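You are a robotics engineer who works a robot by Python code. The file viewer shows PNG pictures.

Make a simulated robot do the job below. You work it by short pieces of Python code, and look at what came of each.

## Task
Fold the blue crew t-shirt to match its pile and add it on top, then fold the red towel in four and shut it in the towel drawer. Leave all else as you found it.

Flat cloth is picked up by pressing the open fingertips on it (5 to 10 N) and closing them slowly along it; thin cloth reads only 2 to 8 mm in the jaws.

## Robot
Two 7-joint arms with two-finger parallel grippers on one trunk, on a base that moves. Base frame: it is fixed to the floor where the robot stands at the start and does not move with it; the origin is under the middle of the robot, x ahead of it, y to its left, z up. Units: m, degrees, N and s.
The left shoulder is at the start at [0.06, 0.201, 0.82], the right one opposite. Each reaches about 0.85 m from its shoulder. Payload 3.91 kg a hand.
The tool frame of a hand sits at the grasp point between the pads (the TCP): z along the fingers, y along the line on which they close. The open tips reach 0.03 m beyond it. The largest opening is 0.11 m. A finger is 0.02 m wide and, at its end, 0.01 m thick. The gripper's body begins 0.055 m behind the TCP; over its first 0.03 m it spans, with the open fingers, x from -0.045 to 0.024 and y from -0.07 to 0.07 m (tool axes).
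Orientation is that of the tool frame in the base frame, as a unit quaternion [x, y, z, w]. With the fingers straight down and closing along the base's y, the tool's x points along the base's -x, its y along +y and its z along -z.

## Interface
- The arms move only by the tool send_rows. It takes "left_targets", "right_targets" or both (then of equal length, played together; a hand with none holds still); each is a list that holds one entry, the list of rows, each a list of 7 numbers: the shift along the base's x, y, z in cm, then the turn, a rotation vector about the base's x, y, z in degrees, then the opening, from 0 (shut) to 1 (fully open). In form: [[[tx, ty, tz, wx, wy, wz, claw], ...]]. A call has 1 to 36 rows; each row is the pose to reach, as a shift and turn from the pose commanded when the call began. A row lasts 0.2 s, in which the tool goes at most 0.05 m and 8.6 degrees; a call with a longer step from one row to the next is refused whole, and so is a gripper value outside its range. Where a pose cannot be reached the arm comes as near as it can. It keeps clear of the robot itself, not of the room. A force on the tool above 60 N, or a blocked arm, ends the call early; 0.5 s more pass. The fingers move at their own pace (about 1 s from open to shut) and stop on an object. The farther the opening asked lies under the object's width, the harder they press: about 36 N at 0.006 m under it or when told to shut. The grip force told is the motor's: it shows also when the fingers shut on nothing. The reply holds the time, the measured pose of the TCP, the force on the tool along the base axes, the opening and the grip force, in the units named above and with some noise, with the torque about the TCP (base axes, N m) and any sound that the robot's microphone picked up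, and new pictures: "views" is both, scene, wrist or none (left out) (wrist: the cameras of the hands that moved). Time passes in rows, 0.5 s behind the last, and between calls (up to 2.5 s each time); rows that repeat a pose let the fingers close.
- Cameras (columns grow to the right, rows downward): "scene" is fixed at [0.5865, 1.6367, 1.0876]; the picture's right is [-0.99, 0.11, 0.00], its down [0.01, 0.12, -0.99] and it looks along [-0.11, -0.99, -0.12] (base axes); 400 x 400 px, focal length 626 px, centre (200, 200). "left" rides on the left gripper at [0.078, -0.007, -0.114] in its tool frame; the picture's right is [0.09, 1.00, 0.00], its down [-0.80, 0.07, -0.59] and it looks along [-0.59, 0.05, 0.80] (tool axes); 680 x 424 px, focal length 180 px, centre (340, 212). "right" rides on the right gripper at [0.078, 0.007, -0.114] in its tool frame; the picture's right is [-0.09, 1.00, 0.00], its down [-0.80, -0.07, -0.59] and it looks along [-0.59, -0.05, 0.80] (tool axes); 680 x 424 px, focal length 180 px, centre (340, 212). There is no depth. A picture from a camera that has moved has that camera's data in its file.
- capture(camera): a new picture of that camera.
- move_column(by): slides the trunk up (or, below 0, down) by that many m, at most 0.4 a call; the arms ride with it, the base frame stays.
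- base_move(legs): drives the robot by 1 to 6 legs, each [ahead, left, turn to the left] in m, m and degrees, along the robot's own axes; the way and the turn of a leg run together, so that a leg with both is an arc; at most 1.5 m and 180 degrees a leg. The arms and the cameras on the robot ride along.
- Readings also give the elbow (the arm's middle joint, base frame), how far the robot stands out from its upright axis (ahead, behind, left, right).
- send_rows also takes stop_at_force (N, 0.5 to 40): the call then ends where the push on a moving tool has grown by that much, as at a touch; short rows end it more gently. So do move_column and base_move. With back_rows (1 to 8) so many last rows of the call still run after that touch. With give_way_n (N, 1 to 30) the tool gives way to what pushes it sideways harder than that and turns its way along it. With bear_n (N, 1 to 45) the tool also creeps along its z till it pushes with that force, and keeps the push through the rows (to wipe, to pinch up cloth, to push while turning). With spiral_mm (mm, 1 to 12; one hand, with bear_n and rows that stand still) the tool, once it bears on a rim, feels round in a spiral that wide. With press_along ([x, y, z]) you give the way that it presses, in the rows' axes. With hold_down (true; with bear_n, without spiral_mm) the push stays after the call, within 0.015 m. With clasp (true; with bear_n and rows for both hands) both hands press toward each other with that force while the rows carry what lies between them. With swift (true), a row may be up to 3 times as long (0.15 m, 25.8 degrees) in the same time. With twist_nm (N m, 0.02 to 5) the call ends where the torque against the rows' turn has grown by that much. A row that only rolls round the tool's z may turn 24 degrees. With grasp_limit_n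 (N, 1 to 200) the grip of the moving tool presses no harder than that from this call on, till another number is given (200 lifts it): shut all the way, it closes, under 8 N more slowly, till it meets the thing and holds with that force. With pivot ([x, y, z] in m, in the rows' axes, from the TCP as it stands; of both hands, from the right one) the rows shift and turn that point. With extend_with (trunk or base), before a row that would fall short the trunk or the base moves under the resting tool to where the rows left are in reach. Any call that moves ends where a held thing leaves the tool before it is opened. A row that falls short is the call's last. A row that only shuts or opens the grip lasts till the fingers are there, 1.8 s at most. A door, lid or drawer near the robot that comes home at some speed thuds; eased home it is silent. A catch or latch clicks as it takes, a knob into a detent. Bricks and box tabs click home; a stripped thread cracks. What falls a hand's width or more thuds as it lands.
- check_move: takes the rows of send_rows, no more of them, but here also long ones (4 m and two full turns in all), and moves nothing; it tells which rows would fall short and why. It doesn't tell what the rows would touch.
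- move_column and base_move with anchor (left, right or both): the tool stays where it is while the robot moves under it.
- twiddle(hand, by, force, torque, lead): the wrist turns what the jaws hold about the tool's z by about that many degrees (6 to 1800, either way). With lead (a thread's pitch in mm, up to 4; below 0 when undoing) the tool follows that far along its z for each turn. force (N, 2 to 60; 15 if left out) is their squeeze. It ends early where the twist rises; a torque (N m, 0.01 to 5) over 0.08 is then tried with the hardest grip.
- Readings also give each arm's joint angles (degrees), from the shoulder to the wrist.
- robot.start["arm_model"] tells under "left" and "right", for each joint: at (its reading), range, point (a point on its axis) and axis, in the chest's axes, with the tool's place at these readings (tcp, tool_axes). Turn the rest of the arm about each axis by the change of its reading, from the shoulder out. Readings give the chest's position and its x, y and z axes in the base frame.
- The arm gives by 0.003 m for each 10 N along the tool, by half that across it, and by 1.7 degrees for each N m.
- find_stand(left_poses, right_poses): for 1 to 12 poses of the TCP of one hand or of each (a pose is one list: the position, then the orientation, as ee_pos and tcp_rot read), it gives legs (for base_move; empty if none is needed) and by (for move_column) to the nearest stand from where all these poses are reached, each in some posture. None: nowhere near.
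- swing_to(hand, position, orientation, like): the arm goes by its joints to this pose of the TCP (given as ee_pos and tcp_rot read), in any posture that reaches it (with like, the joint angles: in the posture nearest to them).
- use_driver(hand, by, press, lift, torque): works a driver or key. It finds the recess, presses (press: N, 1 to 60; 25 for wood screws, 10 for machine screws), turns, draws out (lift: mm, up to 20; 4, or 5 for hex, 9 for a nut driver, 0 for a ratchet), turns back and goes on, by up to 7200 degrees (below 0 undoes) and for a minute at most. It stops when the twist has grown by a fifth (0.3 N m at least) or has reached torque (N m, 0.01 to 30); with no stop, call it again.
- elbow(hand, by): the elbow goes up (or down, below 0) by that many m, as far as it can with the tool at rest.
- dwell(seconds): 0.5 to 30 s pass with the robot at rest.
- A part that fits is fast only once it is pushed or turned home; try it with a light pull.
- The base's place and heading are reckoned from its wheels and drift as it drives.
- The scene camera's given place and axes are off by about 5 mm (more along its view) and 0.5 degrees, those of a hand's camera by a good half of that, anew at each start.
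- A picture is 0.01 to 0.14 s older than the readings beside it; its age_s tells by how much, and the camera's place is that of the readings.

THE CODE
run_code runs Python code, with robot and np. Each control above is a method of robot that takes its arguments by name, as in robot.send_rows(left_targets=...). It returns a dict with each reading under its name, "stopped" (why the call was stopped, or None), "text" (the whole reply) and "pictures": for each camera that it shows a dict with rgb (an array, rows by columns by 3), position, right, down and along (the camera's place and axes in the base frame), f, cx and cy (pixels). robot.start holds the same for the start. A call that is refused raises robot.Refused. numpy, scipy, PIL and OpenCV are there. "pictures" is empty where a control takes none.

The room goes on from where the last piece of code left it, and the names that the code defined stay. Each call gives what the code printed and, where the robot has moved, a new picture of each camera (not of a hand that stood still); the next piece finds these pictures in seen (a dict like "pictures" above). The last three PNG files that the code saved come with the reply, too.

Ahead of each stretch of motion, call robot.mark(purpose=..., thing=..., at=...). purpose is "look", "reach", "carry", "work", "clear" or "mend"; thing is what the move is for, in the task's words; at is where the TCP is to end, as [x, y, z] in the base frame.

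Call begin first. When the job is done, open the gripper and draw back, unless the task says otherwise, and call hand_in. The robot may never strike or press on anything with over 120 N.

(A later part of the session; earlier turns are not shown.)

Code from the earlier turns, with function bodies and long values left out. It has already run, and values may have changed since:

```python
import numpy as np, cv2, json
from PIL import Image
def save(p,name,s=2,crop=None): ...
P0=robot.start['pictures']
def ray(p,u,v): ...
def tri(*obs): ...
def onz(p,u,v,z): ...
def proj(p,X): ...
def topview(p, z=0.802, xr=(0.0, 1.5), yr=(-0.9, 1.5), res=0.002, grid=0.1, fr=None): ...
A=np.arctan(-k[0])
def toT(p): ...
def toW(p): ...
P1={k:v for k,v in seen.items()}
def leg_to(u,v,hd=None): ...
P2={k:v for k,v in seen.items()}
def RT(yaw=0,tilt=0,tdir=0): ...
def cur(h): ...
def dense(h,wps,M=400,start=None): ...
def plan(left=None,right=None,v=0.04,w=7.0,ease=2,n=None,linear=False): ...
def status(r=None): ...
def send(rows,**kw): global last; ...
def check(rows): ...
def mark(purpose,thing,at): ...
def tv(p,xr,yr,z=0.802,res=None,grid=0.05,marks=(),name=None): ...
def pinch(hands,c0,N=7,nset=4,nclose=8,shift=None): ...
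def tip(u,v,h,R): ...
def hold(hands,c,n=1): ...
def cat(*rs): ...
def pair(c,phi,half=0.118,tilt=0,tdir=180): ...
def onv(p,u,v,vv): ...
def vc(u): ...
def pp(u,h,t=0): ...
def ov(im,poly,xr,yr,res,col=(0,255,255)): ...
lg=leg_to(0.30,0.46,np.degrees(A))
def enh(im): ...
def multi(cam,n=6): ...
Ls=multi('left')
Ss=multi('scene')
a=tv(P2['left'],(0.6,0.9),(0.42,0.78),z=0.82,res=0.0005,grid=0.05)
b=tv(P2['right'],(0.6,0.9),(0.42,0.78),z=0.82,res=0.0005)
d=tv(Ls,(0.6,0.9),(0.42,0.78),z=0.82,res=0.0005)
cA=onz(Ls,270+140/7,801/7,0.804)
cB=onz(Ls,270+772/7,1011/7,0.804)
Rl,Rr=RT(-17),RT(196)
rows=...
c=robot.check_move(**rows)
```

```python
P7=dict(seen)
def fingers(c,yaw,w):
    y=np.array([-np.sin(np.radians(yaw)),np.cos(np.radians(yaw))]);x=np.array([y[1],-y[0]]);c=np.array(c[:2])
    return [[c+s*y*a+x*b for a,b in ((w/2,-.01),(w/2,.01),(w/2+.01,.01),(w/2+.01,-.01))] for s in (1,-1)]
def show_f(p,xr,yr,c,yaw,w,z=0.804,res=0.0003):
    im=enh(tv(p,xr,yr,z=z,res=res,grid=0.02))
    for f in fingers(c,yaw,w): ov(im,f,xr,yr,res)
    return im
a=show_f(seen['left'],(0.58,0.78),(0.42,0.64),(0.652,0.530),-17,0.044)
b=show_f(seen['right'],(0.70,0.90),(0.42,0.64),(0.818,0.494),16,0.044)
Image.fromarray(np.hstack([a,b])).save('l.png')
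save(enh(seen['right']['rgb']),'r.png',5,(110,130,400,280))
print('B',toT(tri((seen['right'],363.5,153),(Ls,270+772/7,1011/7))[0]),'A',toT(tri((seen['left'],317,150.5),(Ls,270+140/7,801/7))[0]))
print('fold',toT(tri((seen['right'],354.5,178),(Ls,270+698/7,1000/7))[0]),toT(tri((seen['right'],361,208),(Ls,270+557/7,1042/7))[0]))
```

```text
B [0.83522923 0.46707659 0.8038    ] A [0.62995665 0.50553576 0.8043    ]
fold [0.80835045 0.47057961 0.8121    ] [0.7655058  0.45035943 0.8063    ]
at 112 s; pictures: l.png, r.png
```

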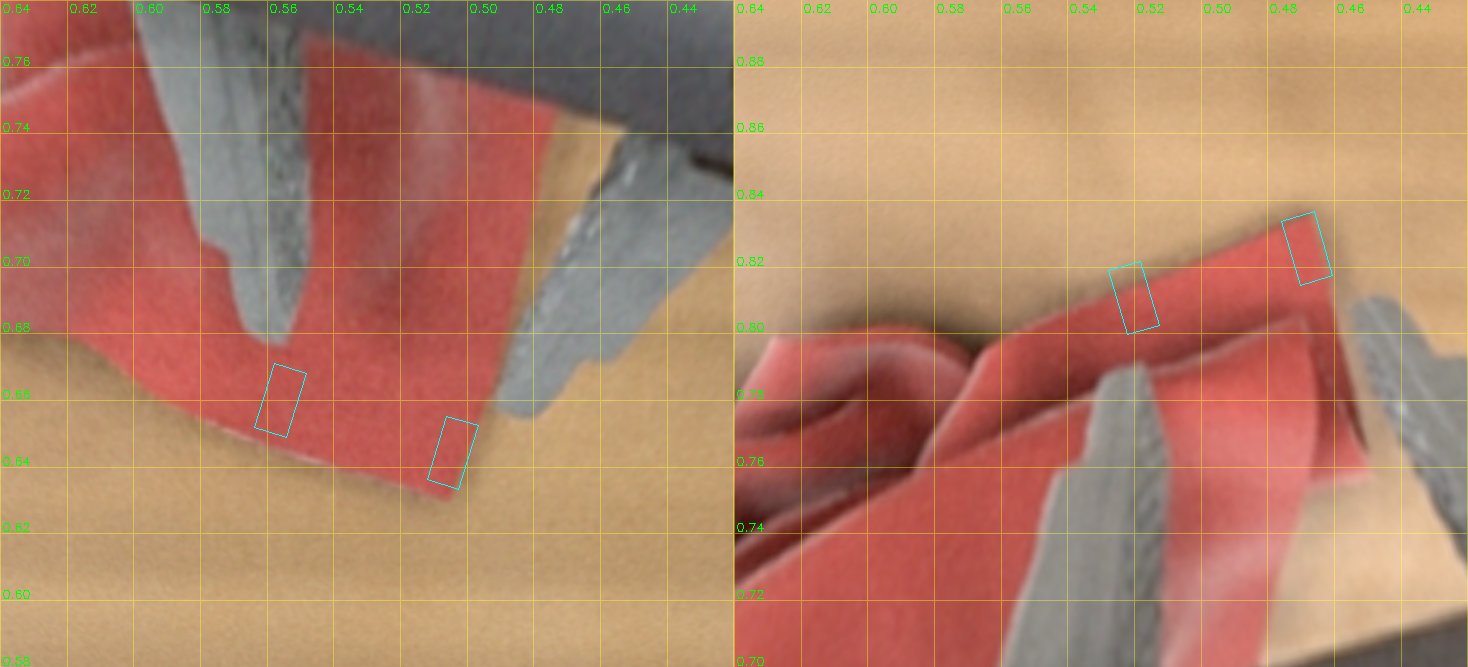

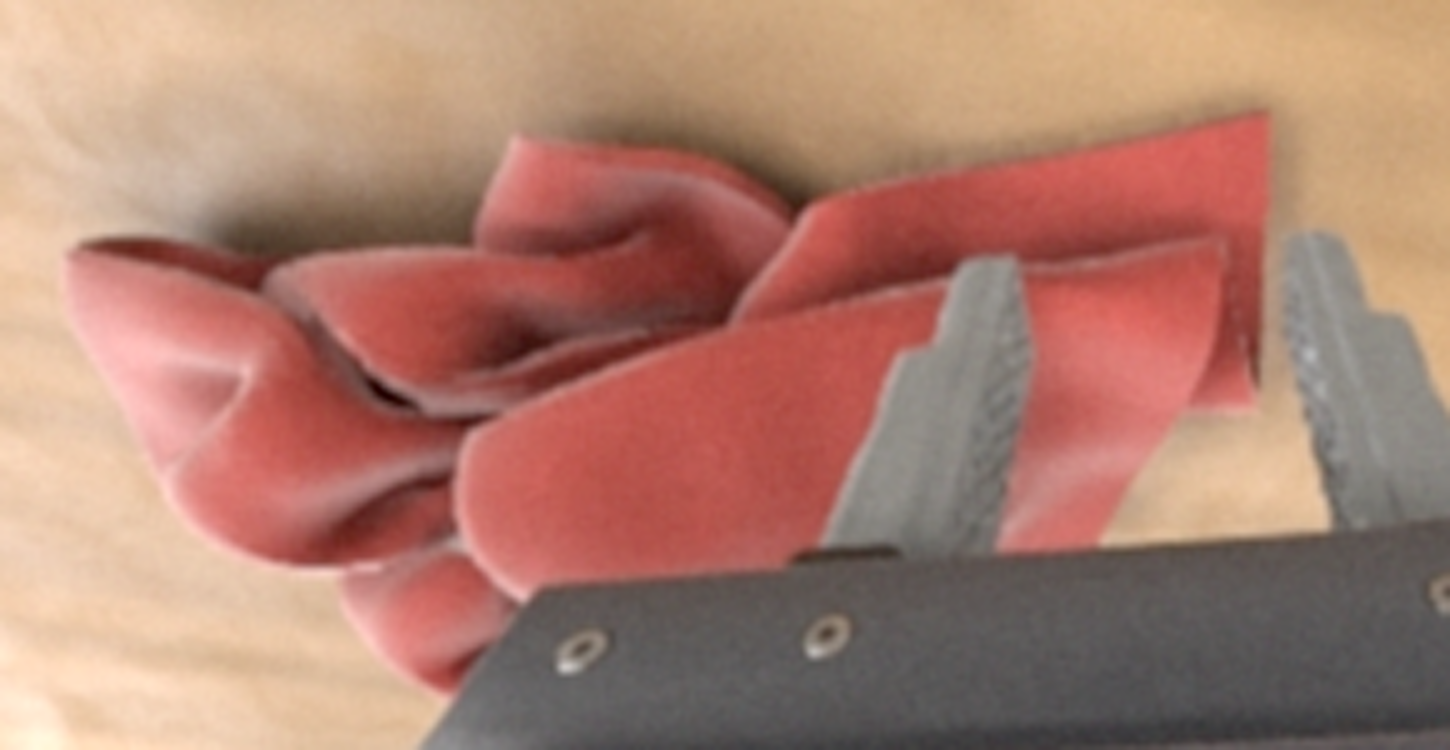

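```python
mark('reach','red towel',[0.653,0.533,0.834])
send(plan(left=[([0.653,0.533,0.837],Rl,.41)],right=[([0.8185,0.497,0.837],Rr,.41)],v=0.02));status()
mark('work','red towel',[0.653,0.533,0.833])
pinch(['left','right'],0.41,N=7,nset=3,nclose=7);status()
```

```text
left T [0.6534 0.5329 0.8372] x [-0.96  0.29  0.  ] z [-0. -0. -1.] F [ 0.1 -0.1  0.2] w 0.0474 g 0.1 q [-26.9, 54.9, -13.8, 119.8, -32.0, 14.6, 32.5] elb [0.6  0.59 1.34]
right T [0.8188 0.4967 0.836 ] x [0.96 0.28 0.  ] z [ 0.  0. -1.] F [ 0.7  0.7 -0.1] w 0.0451 g 0.1 q [-25.3, 73.8, -1.3, 70.5, -23.8, 46.5, -152.6] elb [0.65 0.34 1.26]
base [0.294 0.441] 0.4 chest z 1.1195 stopped None
  > left joints allow a turn about the tool's z of: [240.0, -230.0]
  > right joints allow a turn about the tool's z of: [220.0, -30.0]
left T [0.6529 0.5321 0.8344] x [-0.96  0.3  -0.  ] z [ 0.  0. -1.] F [-0.7 -0.2  2.3] w 0.0056 g 6.8 q [-27.6, 55.6, -14.3, 119.7, -32.1, 14.0, 32.7] elb [0.6  0.59 1.34]
right T [0.82   0.497  0.8345] x [0.96 0.27 0.01] z [ 0.01  0.01 -1.  ] F [0.5 0.4 2.2] w 0.0044 g 35.3 q [-25.0, 74.1, -1.0, 70.1, -23.9, 46.4, -152.4] elb [0.65 0.34 1.25]
base [0.294 0.441] 0.4 chest z 1.1193 stopped stopped in row 9 (left hand): the held thing left the tool; the commanded pose is now the measured one
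  > left_mean force: [-0.05, -0.21, 6.01]
  > right_mean force: [0.07, 0.31, 6.29]
  > left joints allow a turn about the tool's z of: [240.0, -230.0]
  > right joints allow a turn about the tool's z of: [220.0, -30.0]
  > stopped in row 9 (left hand): the held thing left the tool; the commanded pose is now the measured one
at 118 s; pictures: scene, right, left
```

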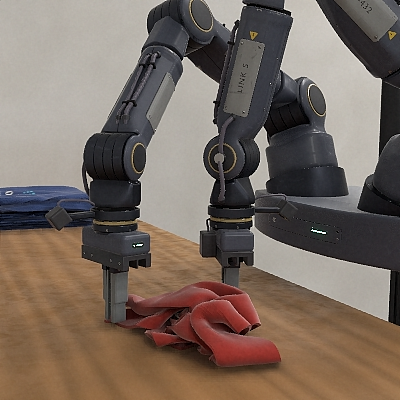

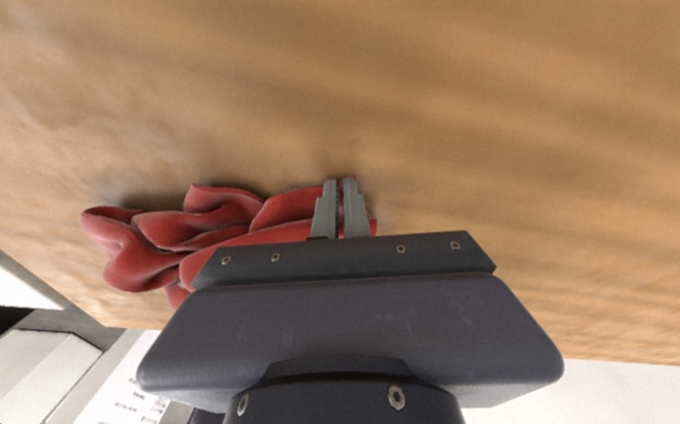

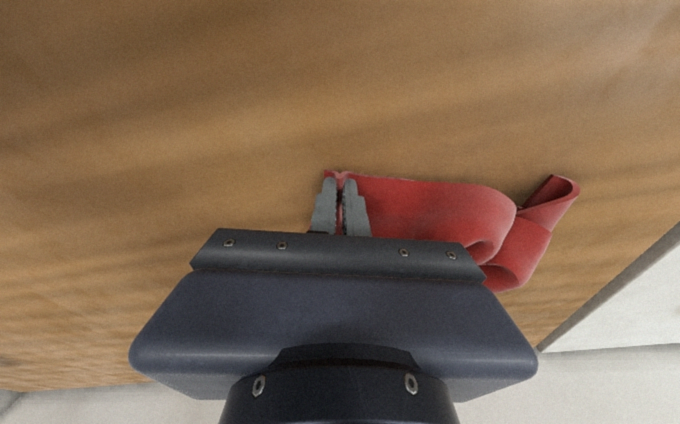

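```python
save(enh(seen['left']['rgb']),'l.png',9,(290,155,400,240))
save(enh(seen['right']['rgb']),'r.png',9,(290,155,400,240))
```

```text
at 118 s; pictures: l.png, r.png
```

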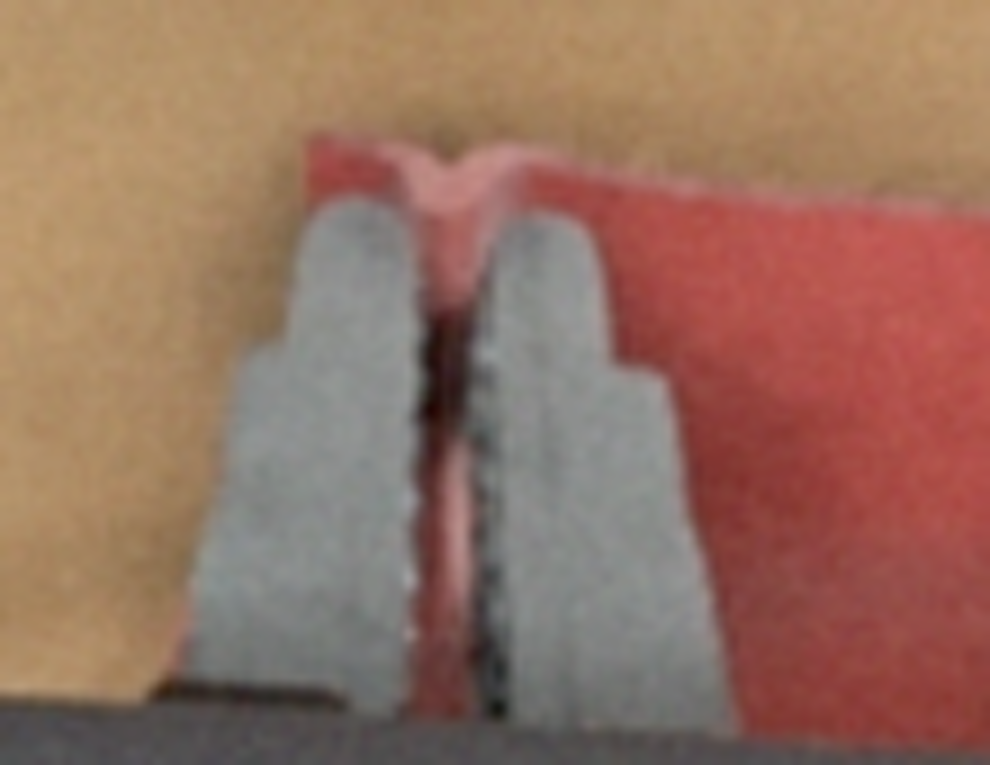

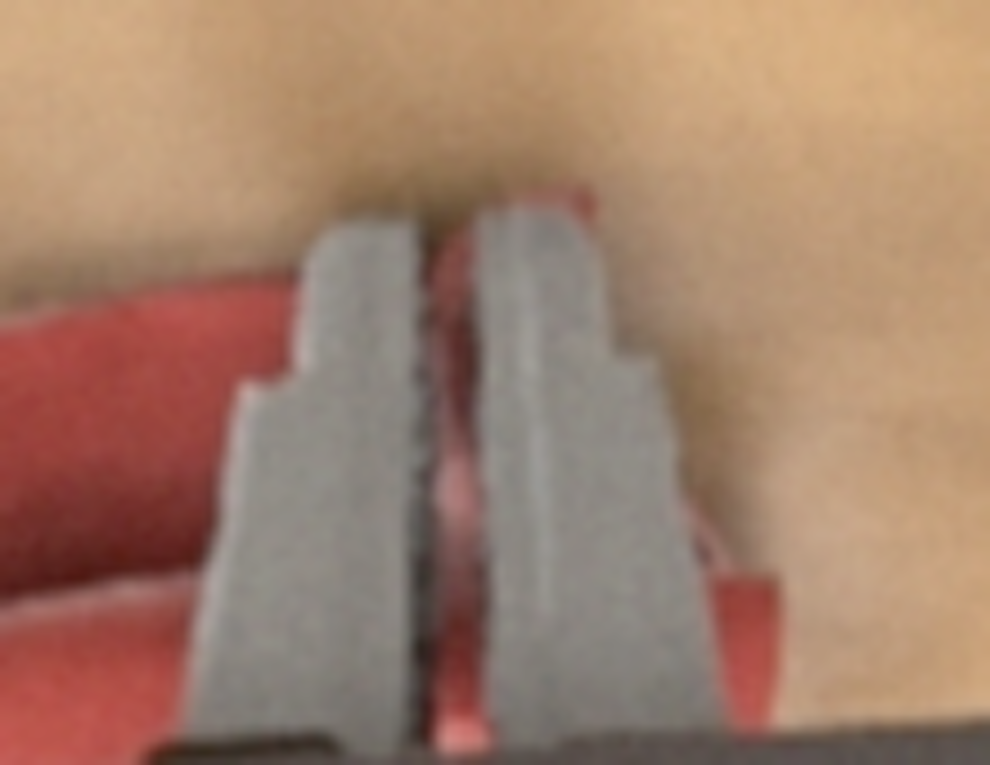

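```python
def pr2(c,phi,half,tilt=0,tdir=0):
    """phi: direction from left hand to right hand (table frame)"""
    d=np.array([np.cos(np.radians(phi)),np.sin(np.radians(phi))])*half
    Rl,Rr=RT(phi,tilt,tdir),RT(180+phi,tilt,tdir)
    return (tip(c[0]-d[0],c[1]-d[1],c[2],Rl),Rl,0),(tip(c[0]+d[0],c[1]+d[1],c[2],Rr),Rr,0)
W=pr2((0.735,0.50,0.20),-14,0.122)
mark('work','red towel',W[0][0])
rows=plan(left=[([0.648,0.533,0.88],RT(-17),0),W[0]],right=[([0.826,0.494,0.87],RT(190),0),W[1]],v=0.025)
send(rows);status()
```

```text
left T [0.6166 0.5295 1.0309] x [-0.97  0.24 -0.  ] z [ 0.  0. -1.] F [-0.  -0.1  0. ] w 0.0041 g 35.6 q [-34.1, 19.3, -5.0, 123.7, -21.3, 48.9, 30.1] elb [0.44 0.69 1.44]
right T [0.8537 0.4701 1.031 ] x [ 0.97 -0.24  0.  ] z [ 0.  0. -1.] F [ 0.3  0.6 -0.4] w 0.0041 g 36.0 q [-29.1, 57.1, -4.6, 61.8, -14.8, 70.6, -133.2] elb [0.6  0.31 1.34]
base [0.294 0.441] 0.4 chest z 1.1198 stopped None
  > left joints allow a turn about the tool's z of: [250.0, -220.0]
  > right joints allow a turn about the tool's z of: [310.0, -50.0]
at 121 s; pictures: scene, right, left
```

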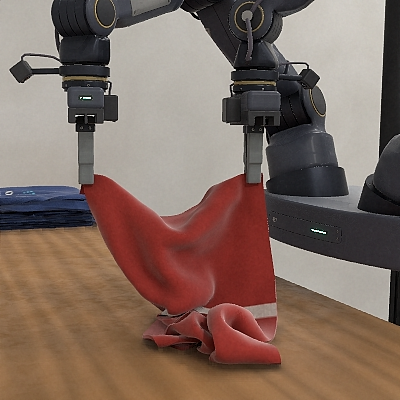

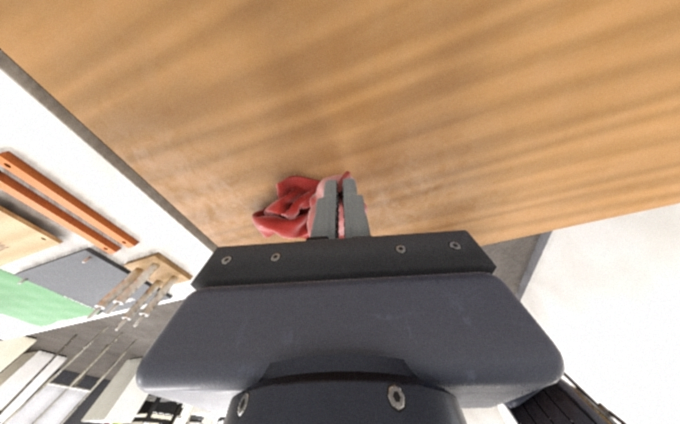

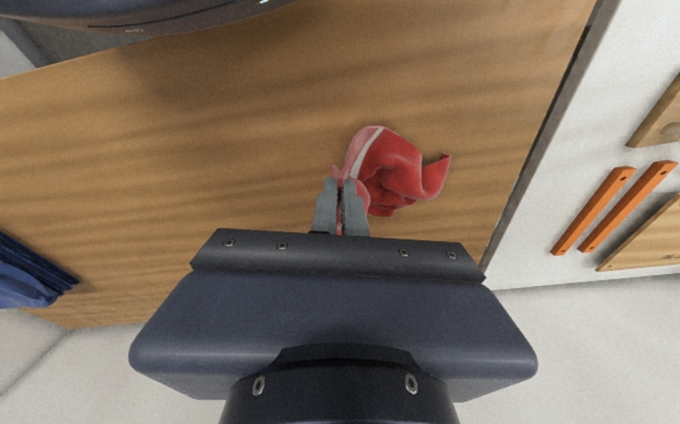

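```python
W=[pr2((0.72,0.52,0.33),-28,0.130),pr2((0.695,0.525,0.44),-45,0.135),pr2((0.675,0.52,0.51),-60,0.136)]
rows=plan(left=[w[0] for w in W],right=[w[1] for w in W],v=0.03,w=5)
c=robot.check_move(**rows);print(c['text'])
if 'every row' in c['text']:
    mark('work','red towel',W[-1][0][0])
    send(rows);status()
```

```text
every row is in reach
left T [0.6066 0.6378 1.3415] x [-0.5   0.86 -0.  ] z [-0. -0. -1.] F [ 0.2  0.2 -0.5] w 0.0041 g 36.0 q [-32.8, -1.8, -1.6, 80.4, -18.2, 111.1, -34.3] elb [0.34 0.76 1.44]
right T [0.7425 0.4026 1.3421] x [ 0.5  -0.87  0.  ] z [ 0. -0. -1.] F [ 0.4  0.6 -0.5] w 0.0041 g 36.0 q [-43.9, 32.7, -13.8, 46.3, -10.5, 112.1, -90.7] elb [0.49 0.26 1.43]
base [0.294 0.441] 0.4 chest z 1.1194 stopped None
  > left joints allow a turn about the tool's z of: [130.0, -200.0]
  > right joints allow a turn about the tool's z of: [280.0, -90.0]
at 126 s; pictures: scene, right, left
```

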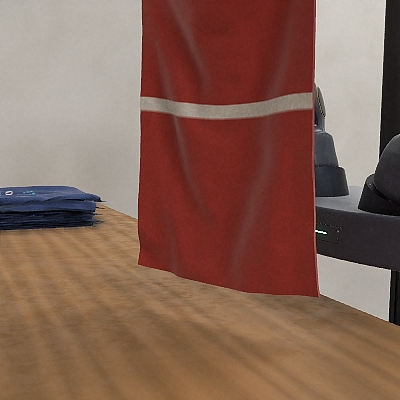

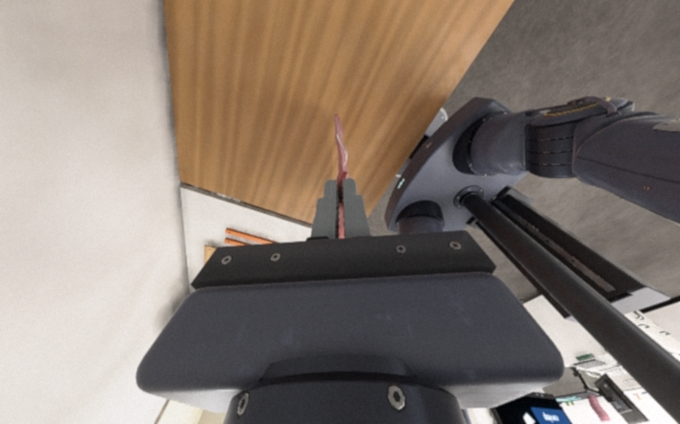

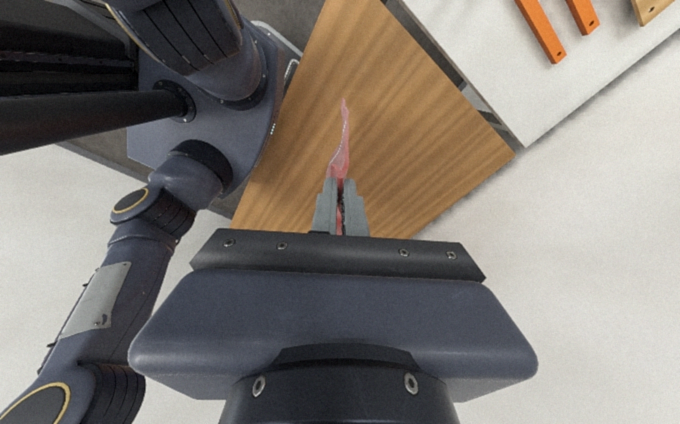

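```python
b1,e1=tri((seen['scene'],319,297),(seen['left'],343.5,98));b2,e2=tri((seen['scene'],138,264),(seen['right'],335.5,113))
print(toT(b1),e1,toT(b2),e2,np.linalg.norm(b1-b2))
s1=onv(seen['scene'],313,100,toT(b1)[1]);s2=onv(seen['scene'],141,103,toT(b2)[1]);print(s1,s2)
save(enh(seen['left']['rgb']),'l.png',7,(290,85,400,240))
save(enh(seen['right']['rgb']),'r.png',7,(290,85,400,240))
# drawer geometry from the earlier views
print('handle R',toT(tri((P0['left'],380+500/5,20+262/5),(P2['left'],382.5,20))[0]),'handle L',toT(tri((P0['left'],380+978/5,20+124/5),(P2['left'],437,28))[0]))
print('front corners',toT(tri((P0['left'],380+60/5,20+472/5),(P1['left'],372,102))[0]), toT(tri((P0['left'],380+1260/5,20+137/5),(P1['left'],515,60))[0]))
```

```text
[0.59453992 0.66956574 0.8524    ] [0.0009, 0.0009] [0.7570008  0.40880855 0.8612    ] [0.0036, 0.0036] 0.3073520619745375
[0.61262246 0.66956574 1.11700534] [0.75255855 0.40880855 1.11858648]
handle R [0.42458944 0.5055044  0.7088    ] handle L [0.42489401 0.66373789 0.7022    ]
front corners [0.45788577 0.35103652 0.68      ] [0.46374606 0.83278761 0.6429    ]
at 126 s; pictures: l.png, r.png
```

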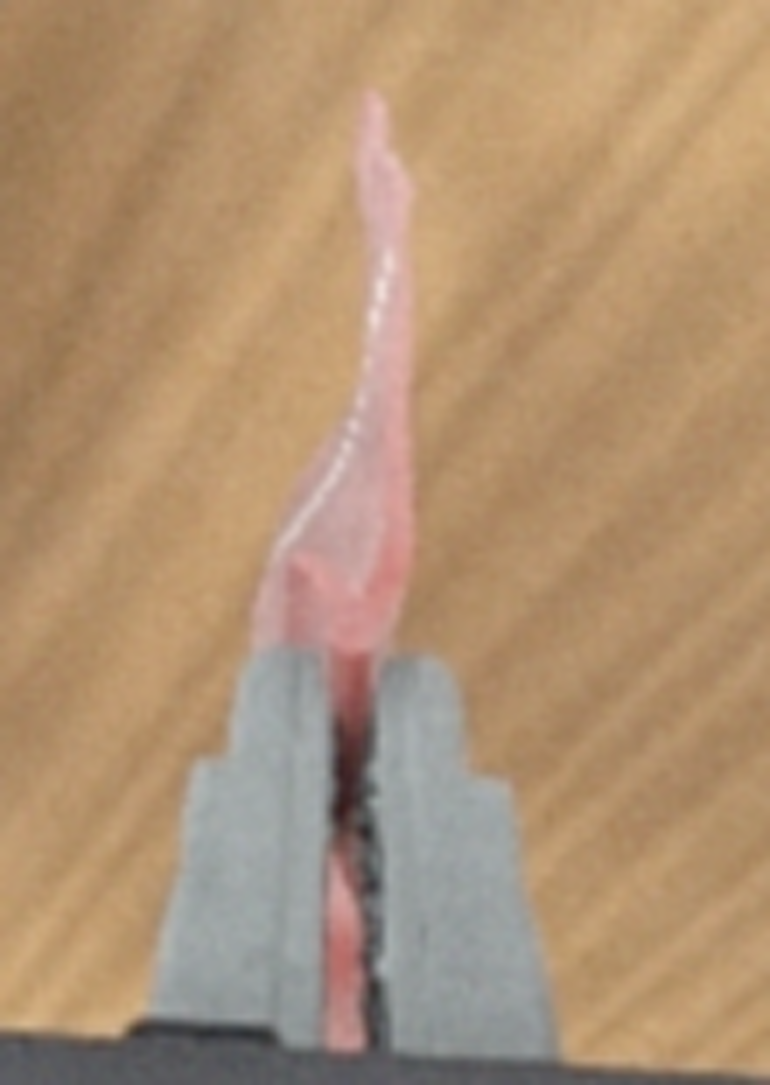

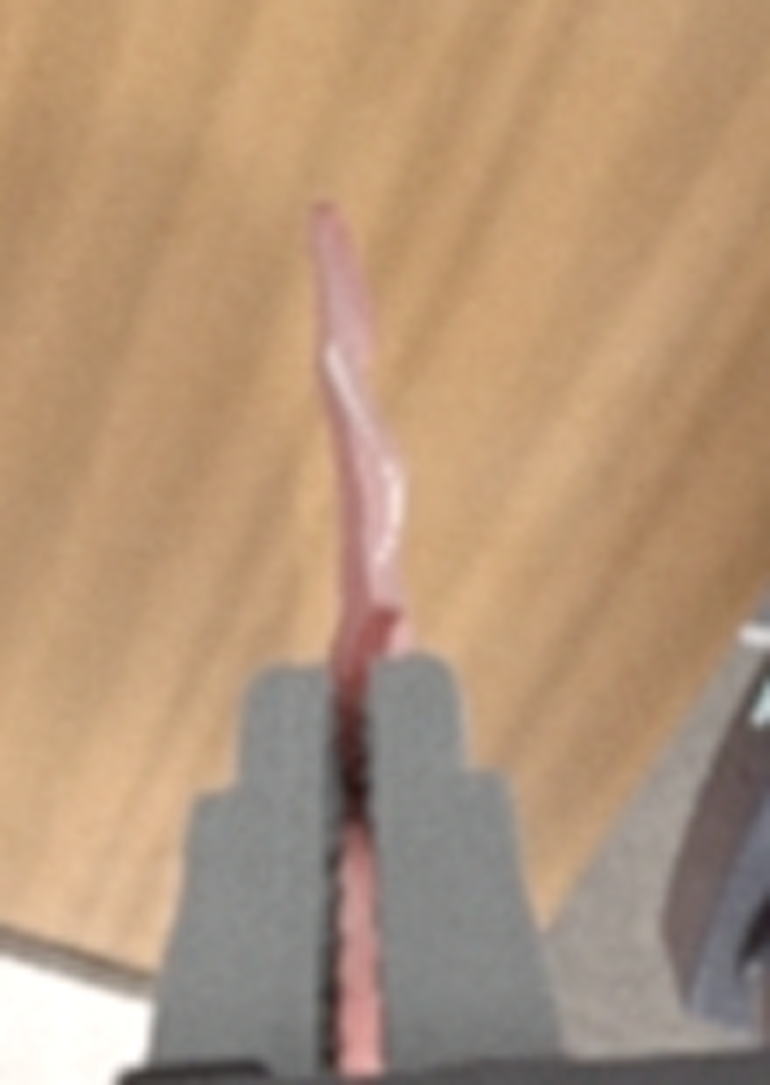

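```python
VC=0.47
W=[pr2((0.64,0.49,0.495),-78,0.139),pr2((0.615,VC,0.475),-90,0.14),pr2((0.612,VC,0.455),-90,0.14),pr2((0.65,VC,0.44),-90,0.14),pr2((0.72,VC,0.385),-90,0.14),pr2((0.80,VC,0.305),-90,0.14),pr2((0.865,VC,0.228),-90,0.14)]
rows=plan(left=[w[0] for w in W],right=[w[1] for w in W],v=0.022,w=4.5)
c=robot.check_move(**rows);print(len(rows['left_targets'][0]),c['text'])
if 'every row' in c['text']:
    mark('work','red towel',W[-1][0][0])
    send(rows);status()
```

```text
26 every row is in reach
left T [0.8647 0.6087 1.0601] x [-0.  1.  0.] z [ 0.  0. -1.] F [-0.1 -0.1  0. ] w 0.0041 g 35.4 q [-14.9, 43.0, -9.0, 70.6, -14.8, 70.1, -77.1] elb [0.57 0.67 1.37]
right T [0.8645 0.3289 1.0597] x [ 0. -1. -0.] z [ 0.  0. -1.] F [ 0.6  0.8 -0.4] w 0.0041 g 35.6 q [-25.4, 46.2, -20.0, 70.0, -5.6, 69.3, -76.5] elb [0.58 0.26 1.38]
base [0.294 0.441] 0.4 chest z 1.1196 stopped None
  > left joints allow a turn about the tool's z of: [110.0, -290.0]
  > right joints allow a turn about the tool's z of: [280.0, -110.0]
at 134 s; pictures: scene, right, left
```

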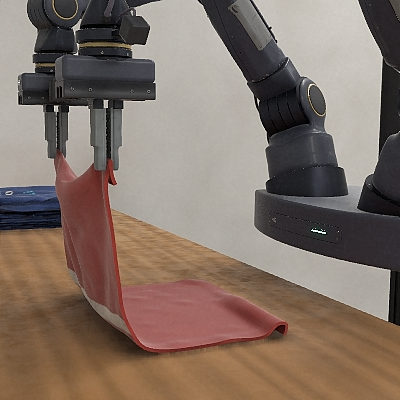

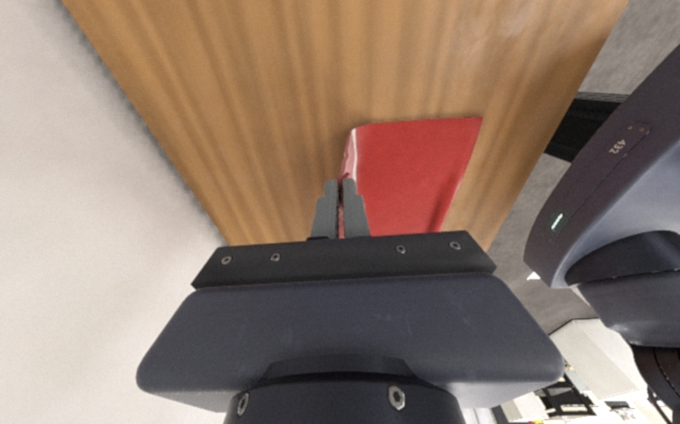

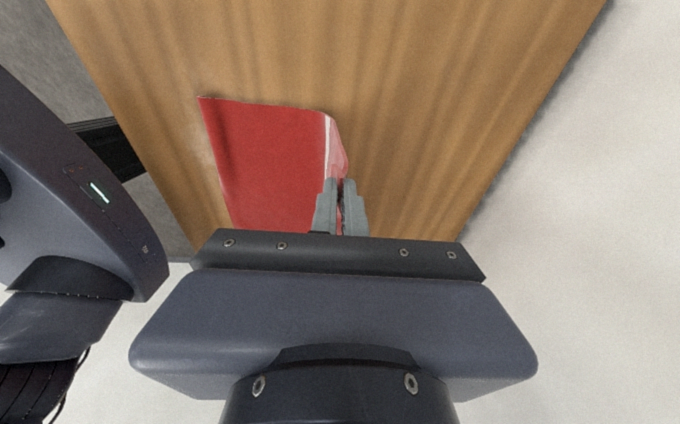

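```python
save(enh(seen['scene']['rgb']),'s.png',6,(50,230,300,370))
a=tv(seen['left'],(0.55,0.95),(0.45,0.70),z=0.805,res=0.0005);b=tv(seen['right'],(0.55,0.95),(0.25,0.50),z=0.805,res=0.0005)
Image.fromarray(enh(np.hstack([a,b]))).save('l.png')
```

```text
at 134 s; pictures: s.png, l.png
```

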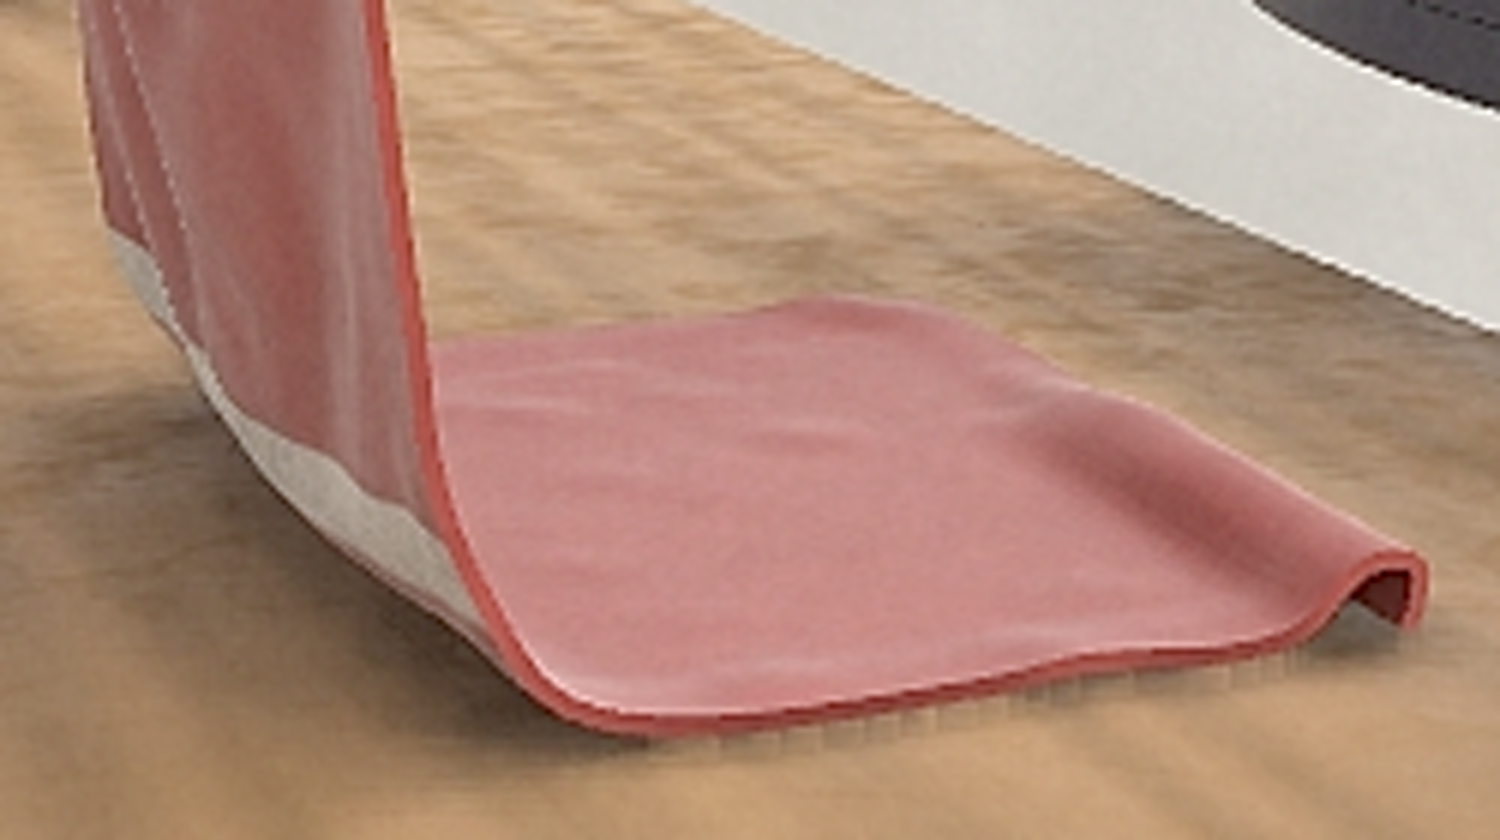

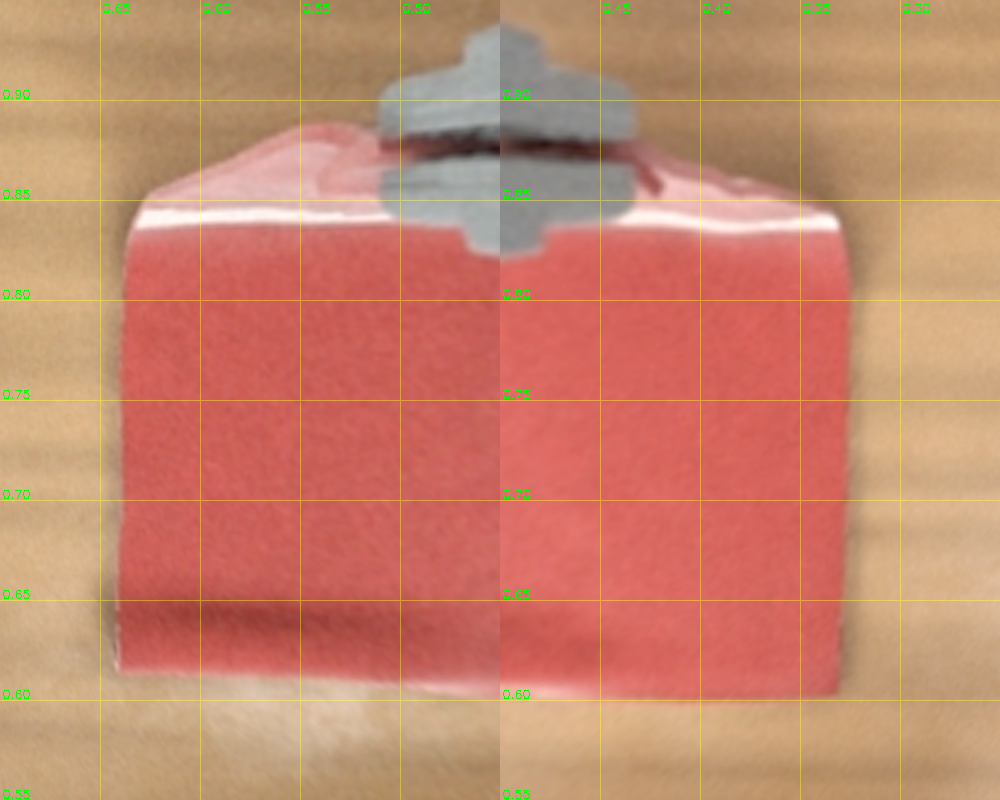

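```python
W=[pr2((0.895,VC+0.008,0.285),-90,0.14),pr2((0.925,VC+0.008,0.285),-90,0.14,4,0),pr2((0.915,VC+0.008,0.215),-90,0.14,5,0)]
rows=plan(left=[w[0] for w in W],right=[w[1] for w in W],v=0.02,w=4.5)
c=robot.check_move(**rows);print(len(rows['left_targets'][0]),c['text'])
if 'every row' in c['text']:
    mark('work','red towel',W[-1][0][0])
    send(rows);status()
```

```text
11 every row is in reach
left T [0.9125 0.6181 1.0468] x [0. 1. 0.] z [ 0.09  0.   -1.  ] F [-0.1 -0.2 -0.1] w 0.0041 g 35.8 q [-12.1, 48.4, -8.3, 62.6, -15.7, 67.2, -79.3] elb [0.6  0.67 1.35]
right T [0.9124 0.3385 1.0463] x [-0.01 -1.   -0.  ] z [ 0.09  0.   -1.  ] F [ 0.2  0.6 -0.3] w 0.0041 g 35.9 q [-24.0, 52.6, -20.6, 61.2, -4.8, 66.8, -76.7] elb [0.6  0.27 1.35]
base [0.294 0.441] 0.4 chest z 1.1191 stopped None
  > left joints allow a turn about the tool's z of: [100.0, -280.0]
  > right joints allow a turn about the tool's z of: [280.0, -110.0]
at 137 s; pictures: scene, right, left
```

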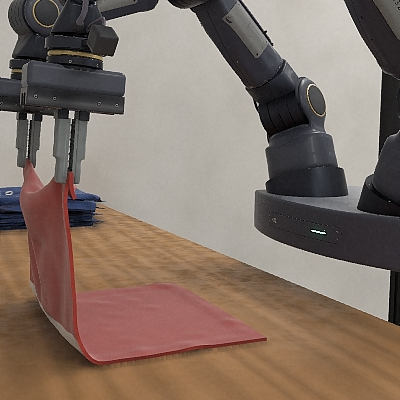

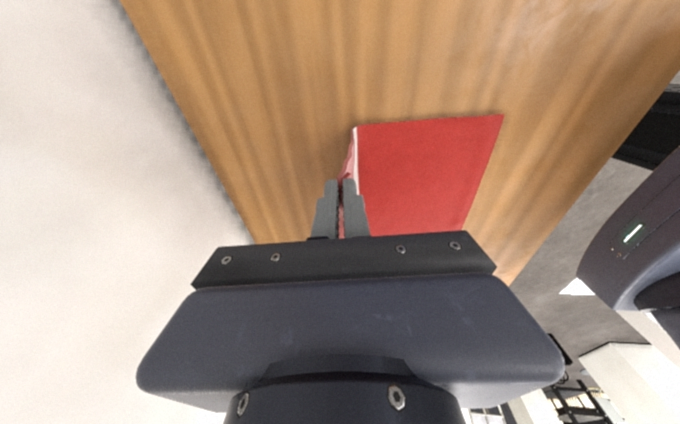

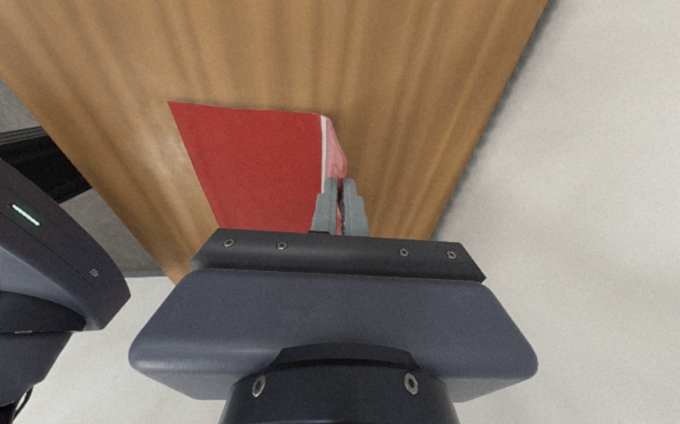

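```python
save(enh(seen['scene']['rgb']),'s.png',6,(30,230,280,370))
a=tv(seen['left'],(0.58,0.98),(0.45,0.70),z=0.805,res=0.0005);b=tv(seen['right'],(0.58,0.98),(0.25,0.50),z=0.805,res=0.0005)
Image.fromarray(enh(np.hstack([a,b]))).save('l.png')
```

```text
at 137 s; pictures: s.png, l.png
```

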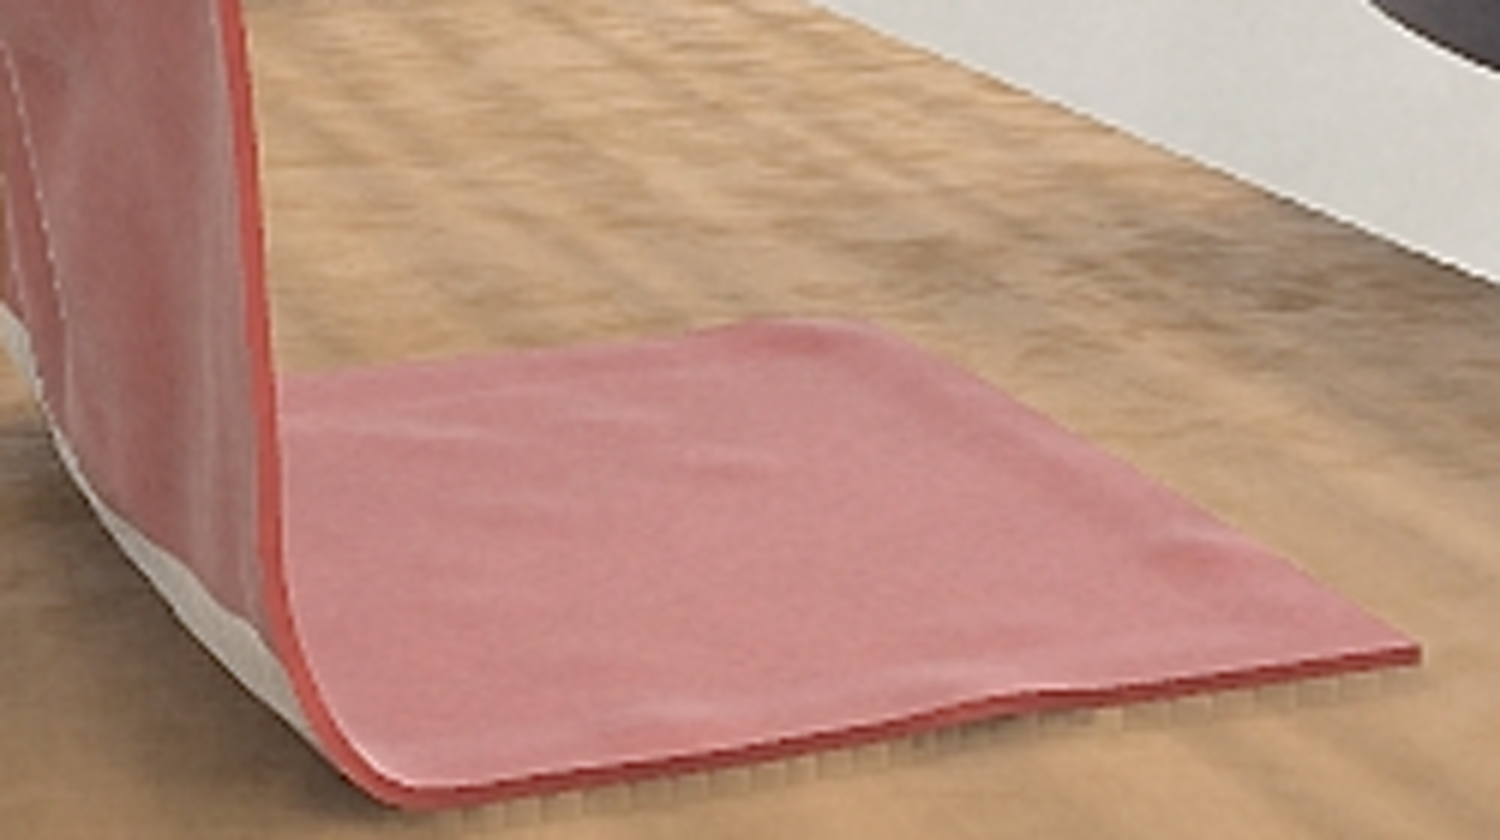

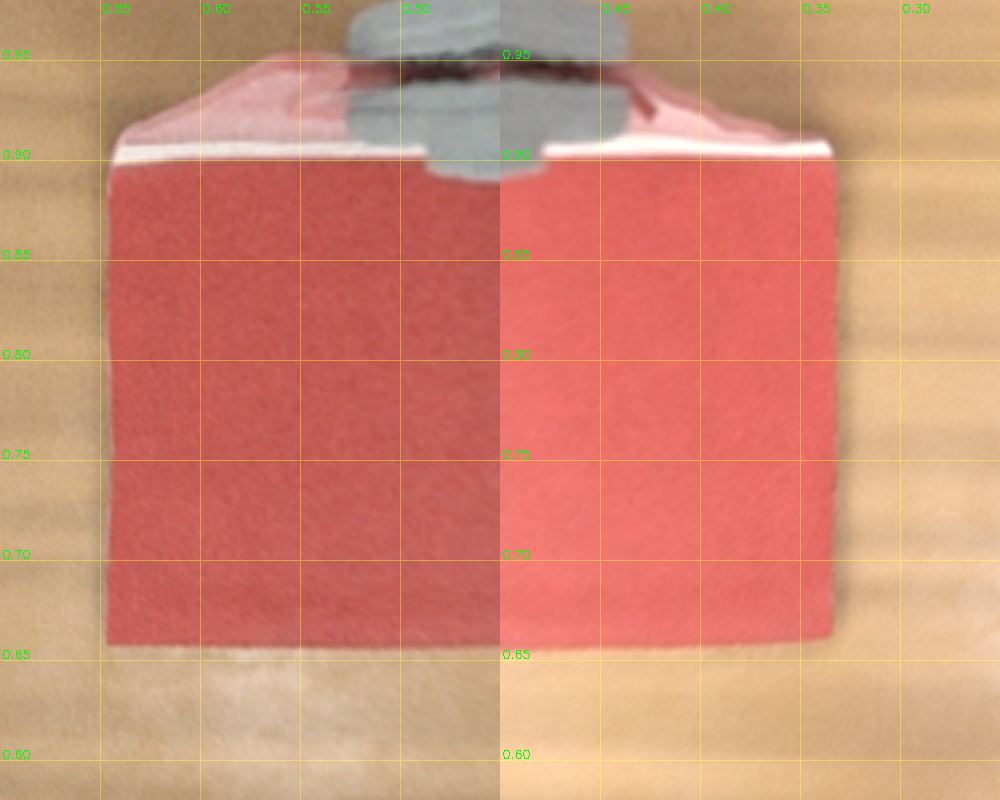

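```python
VC=0.488
W=[pr2((0.89,VC-0.004,0.188),-90,0.14,8),pr2((0.83,VC,0.14),-90,0.141,15),pr2((0.77,VC,0.085),-90,0.141,24),pr2((0.716,VC,0.032),-90,0.141,32)]
rows=plan(left=[w[0] for w in W],right=[w[1] for w in W],v=0.022,w=4.5)
c=robot.check_move(**rows);print(len(rows['left_targets'][0]),c['text'])
if 'every row' in c['text']:
    mark('work','red towel',W[-1][0][0])
    send(rows);status()
```

```text
15 every row is in reach
left T [0.7002 0.6296 0.8595] x [-0.  1. -0.] z [ 0.53 -0.   -0.85] F [-0.2 -0.2  0.2] w 0.0041 g 36.2 q [-34.7, 60.0, -41.6, 134.5, -14.7, -35.9, -62.6] elb [0.59 0.55 1.34]
right T [0.7007 0.3473 0.8597] x [ 0.01 -1.    0.  ] z [ 0.53 -0.   -0.85] F [ 0.3  0.1 -0.4] w 0.0037 g 35.7 q [-53.7, 66.6, -38.7, 130.9, -0.6, -26.5, -54.4] elb [0.54 0.43 1.33]
base [0.294 0.441] 0.4 chest z 1.1188 stopped None
  > left joints allow a turn about the tool's z of: [0.0, -360.0]
  > right joints allow a turn about the tool's z of: [360.0, 0.0]
at 144 s; pictures: scene, right, left
```

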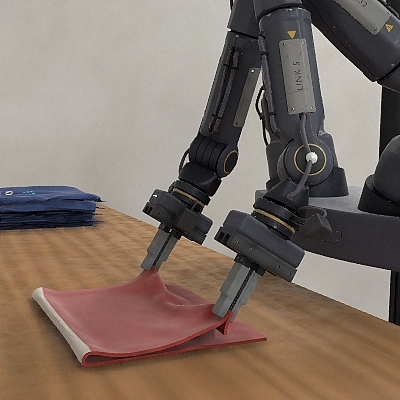

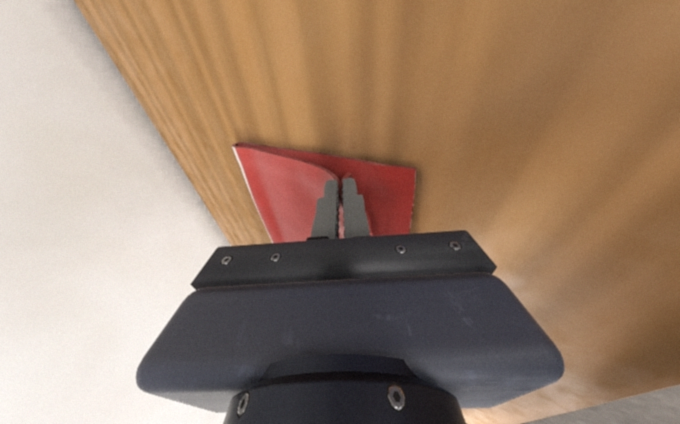

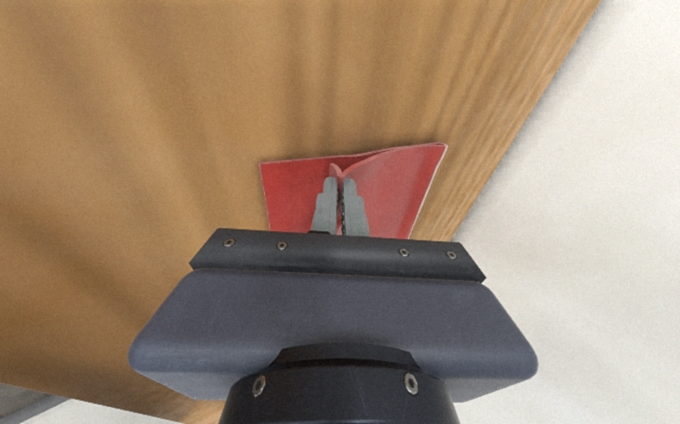

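```python
save(enh(seen['scene']['rgb']),'s.png',6,(50,230,300,380))
a=tv(seen['left'],(0.58,0.98),(0.45,0.70),z=0.807,res=0.0005);b=tv(seen['right'],(0.58,0.98),(0.25,0.50),z=0.807,res=0.0005)
Image.fromarray(enh(np.hstack([a,b]))).save('l.png')
```

```text
at 144 s; pictures: s.png, l.png
```

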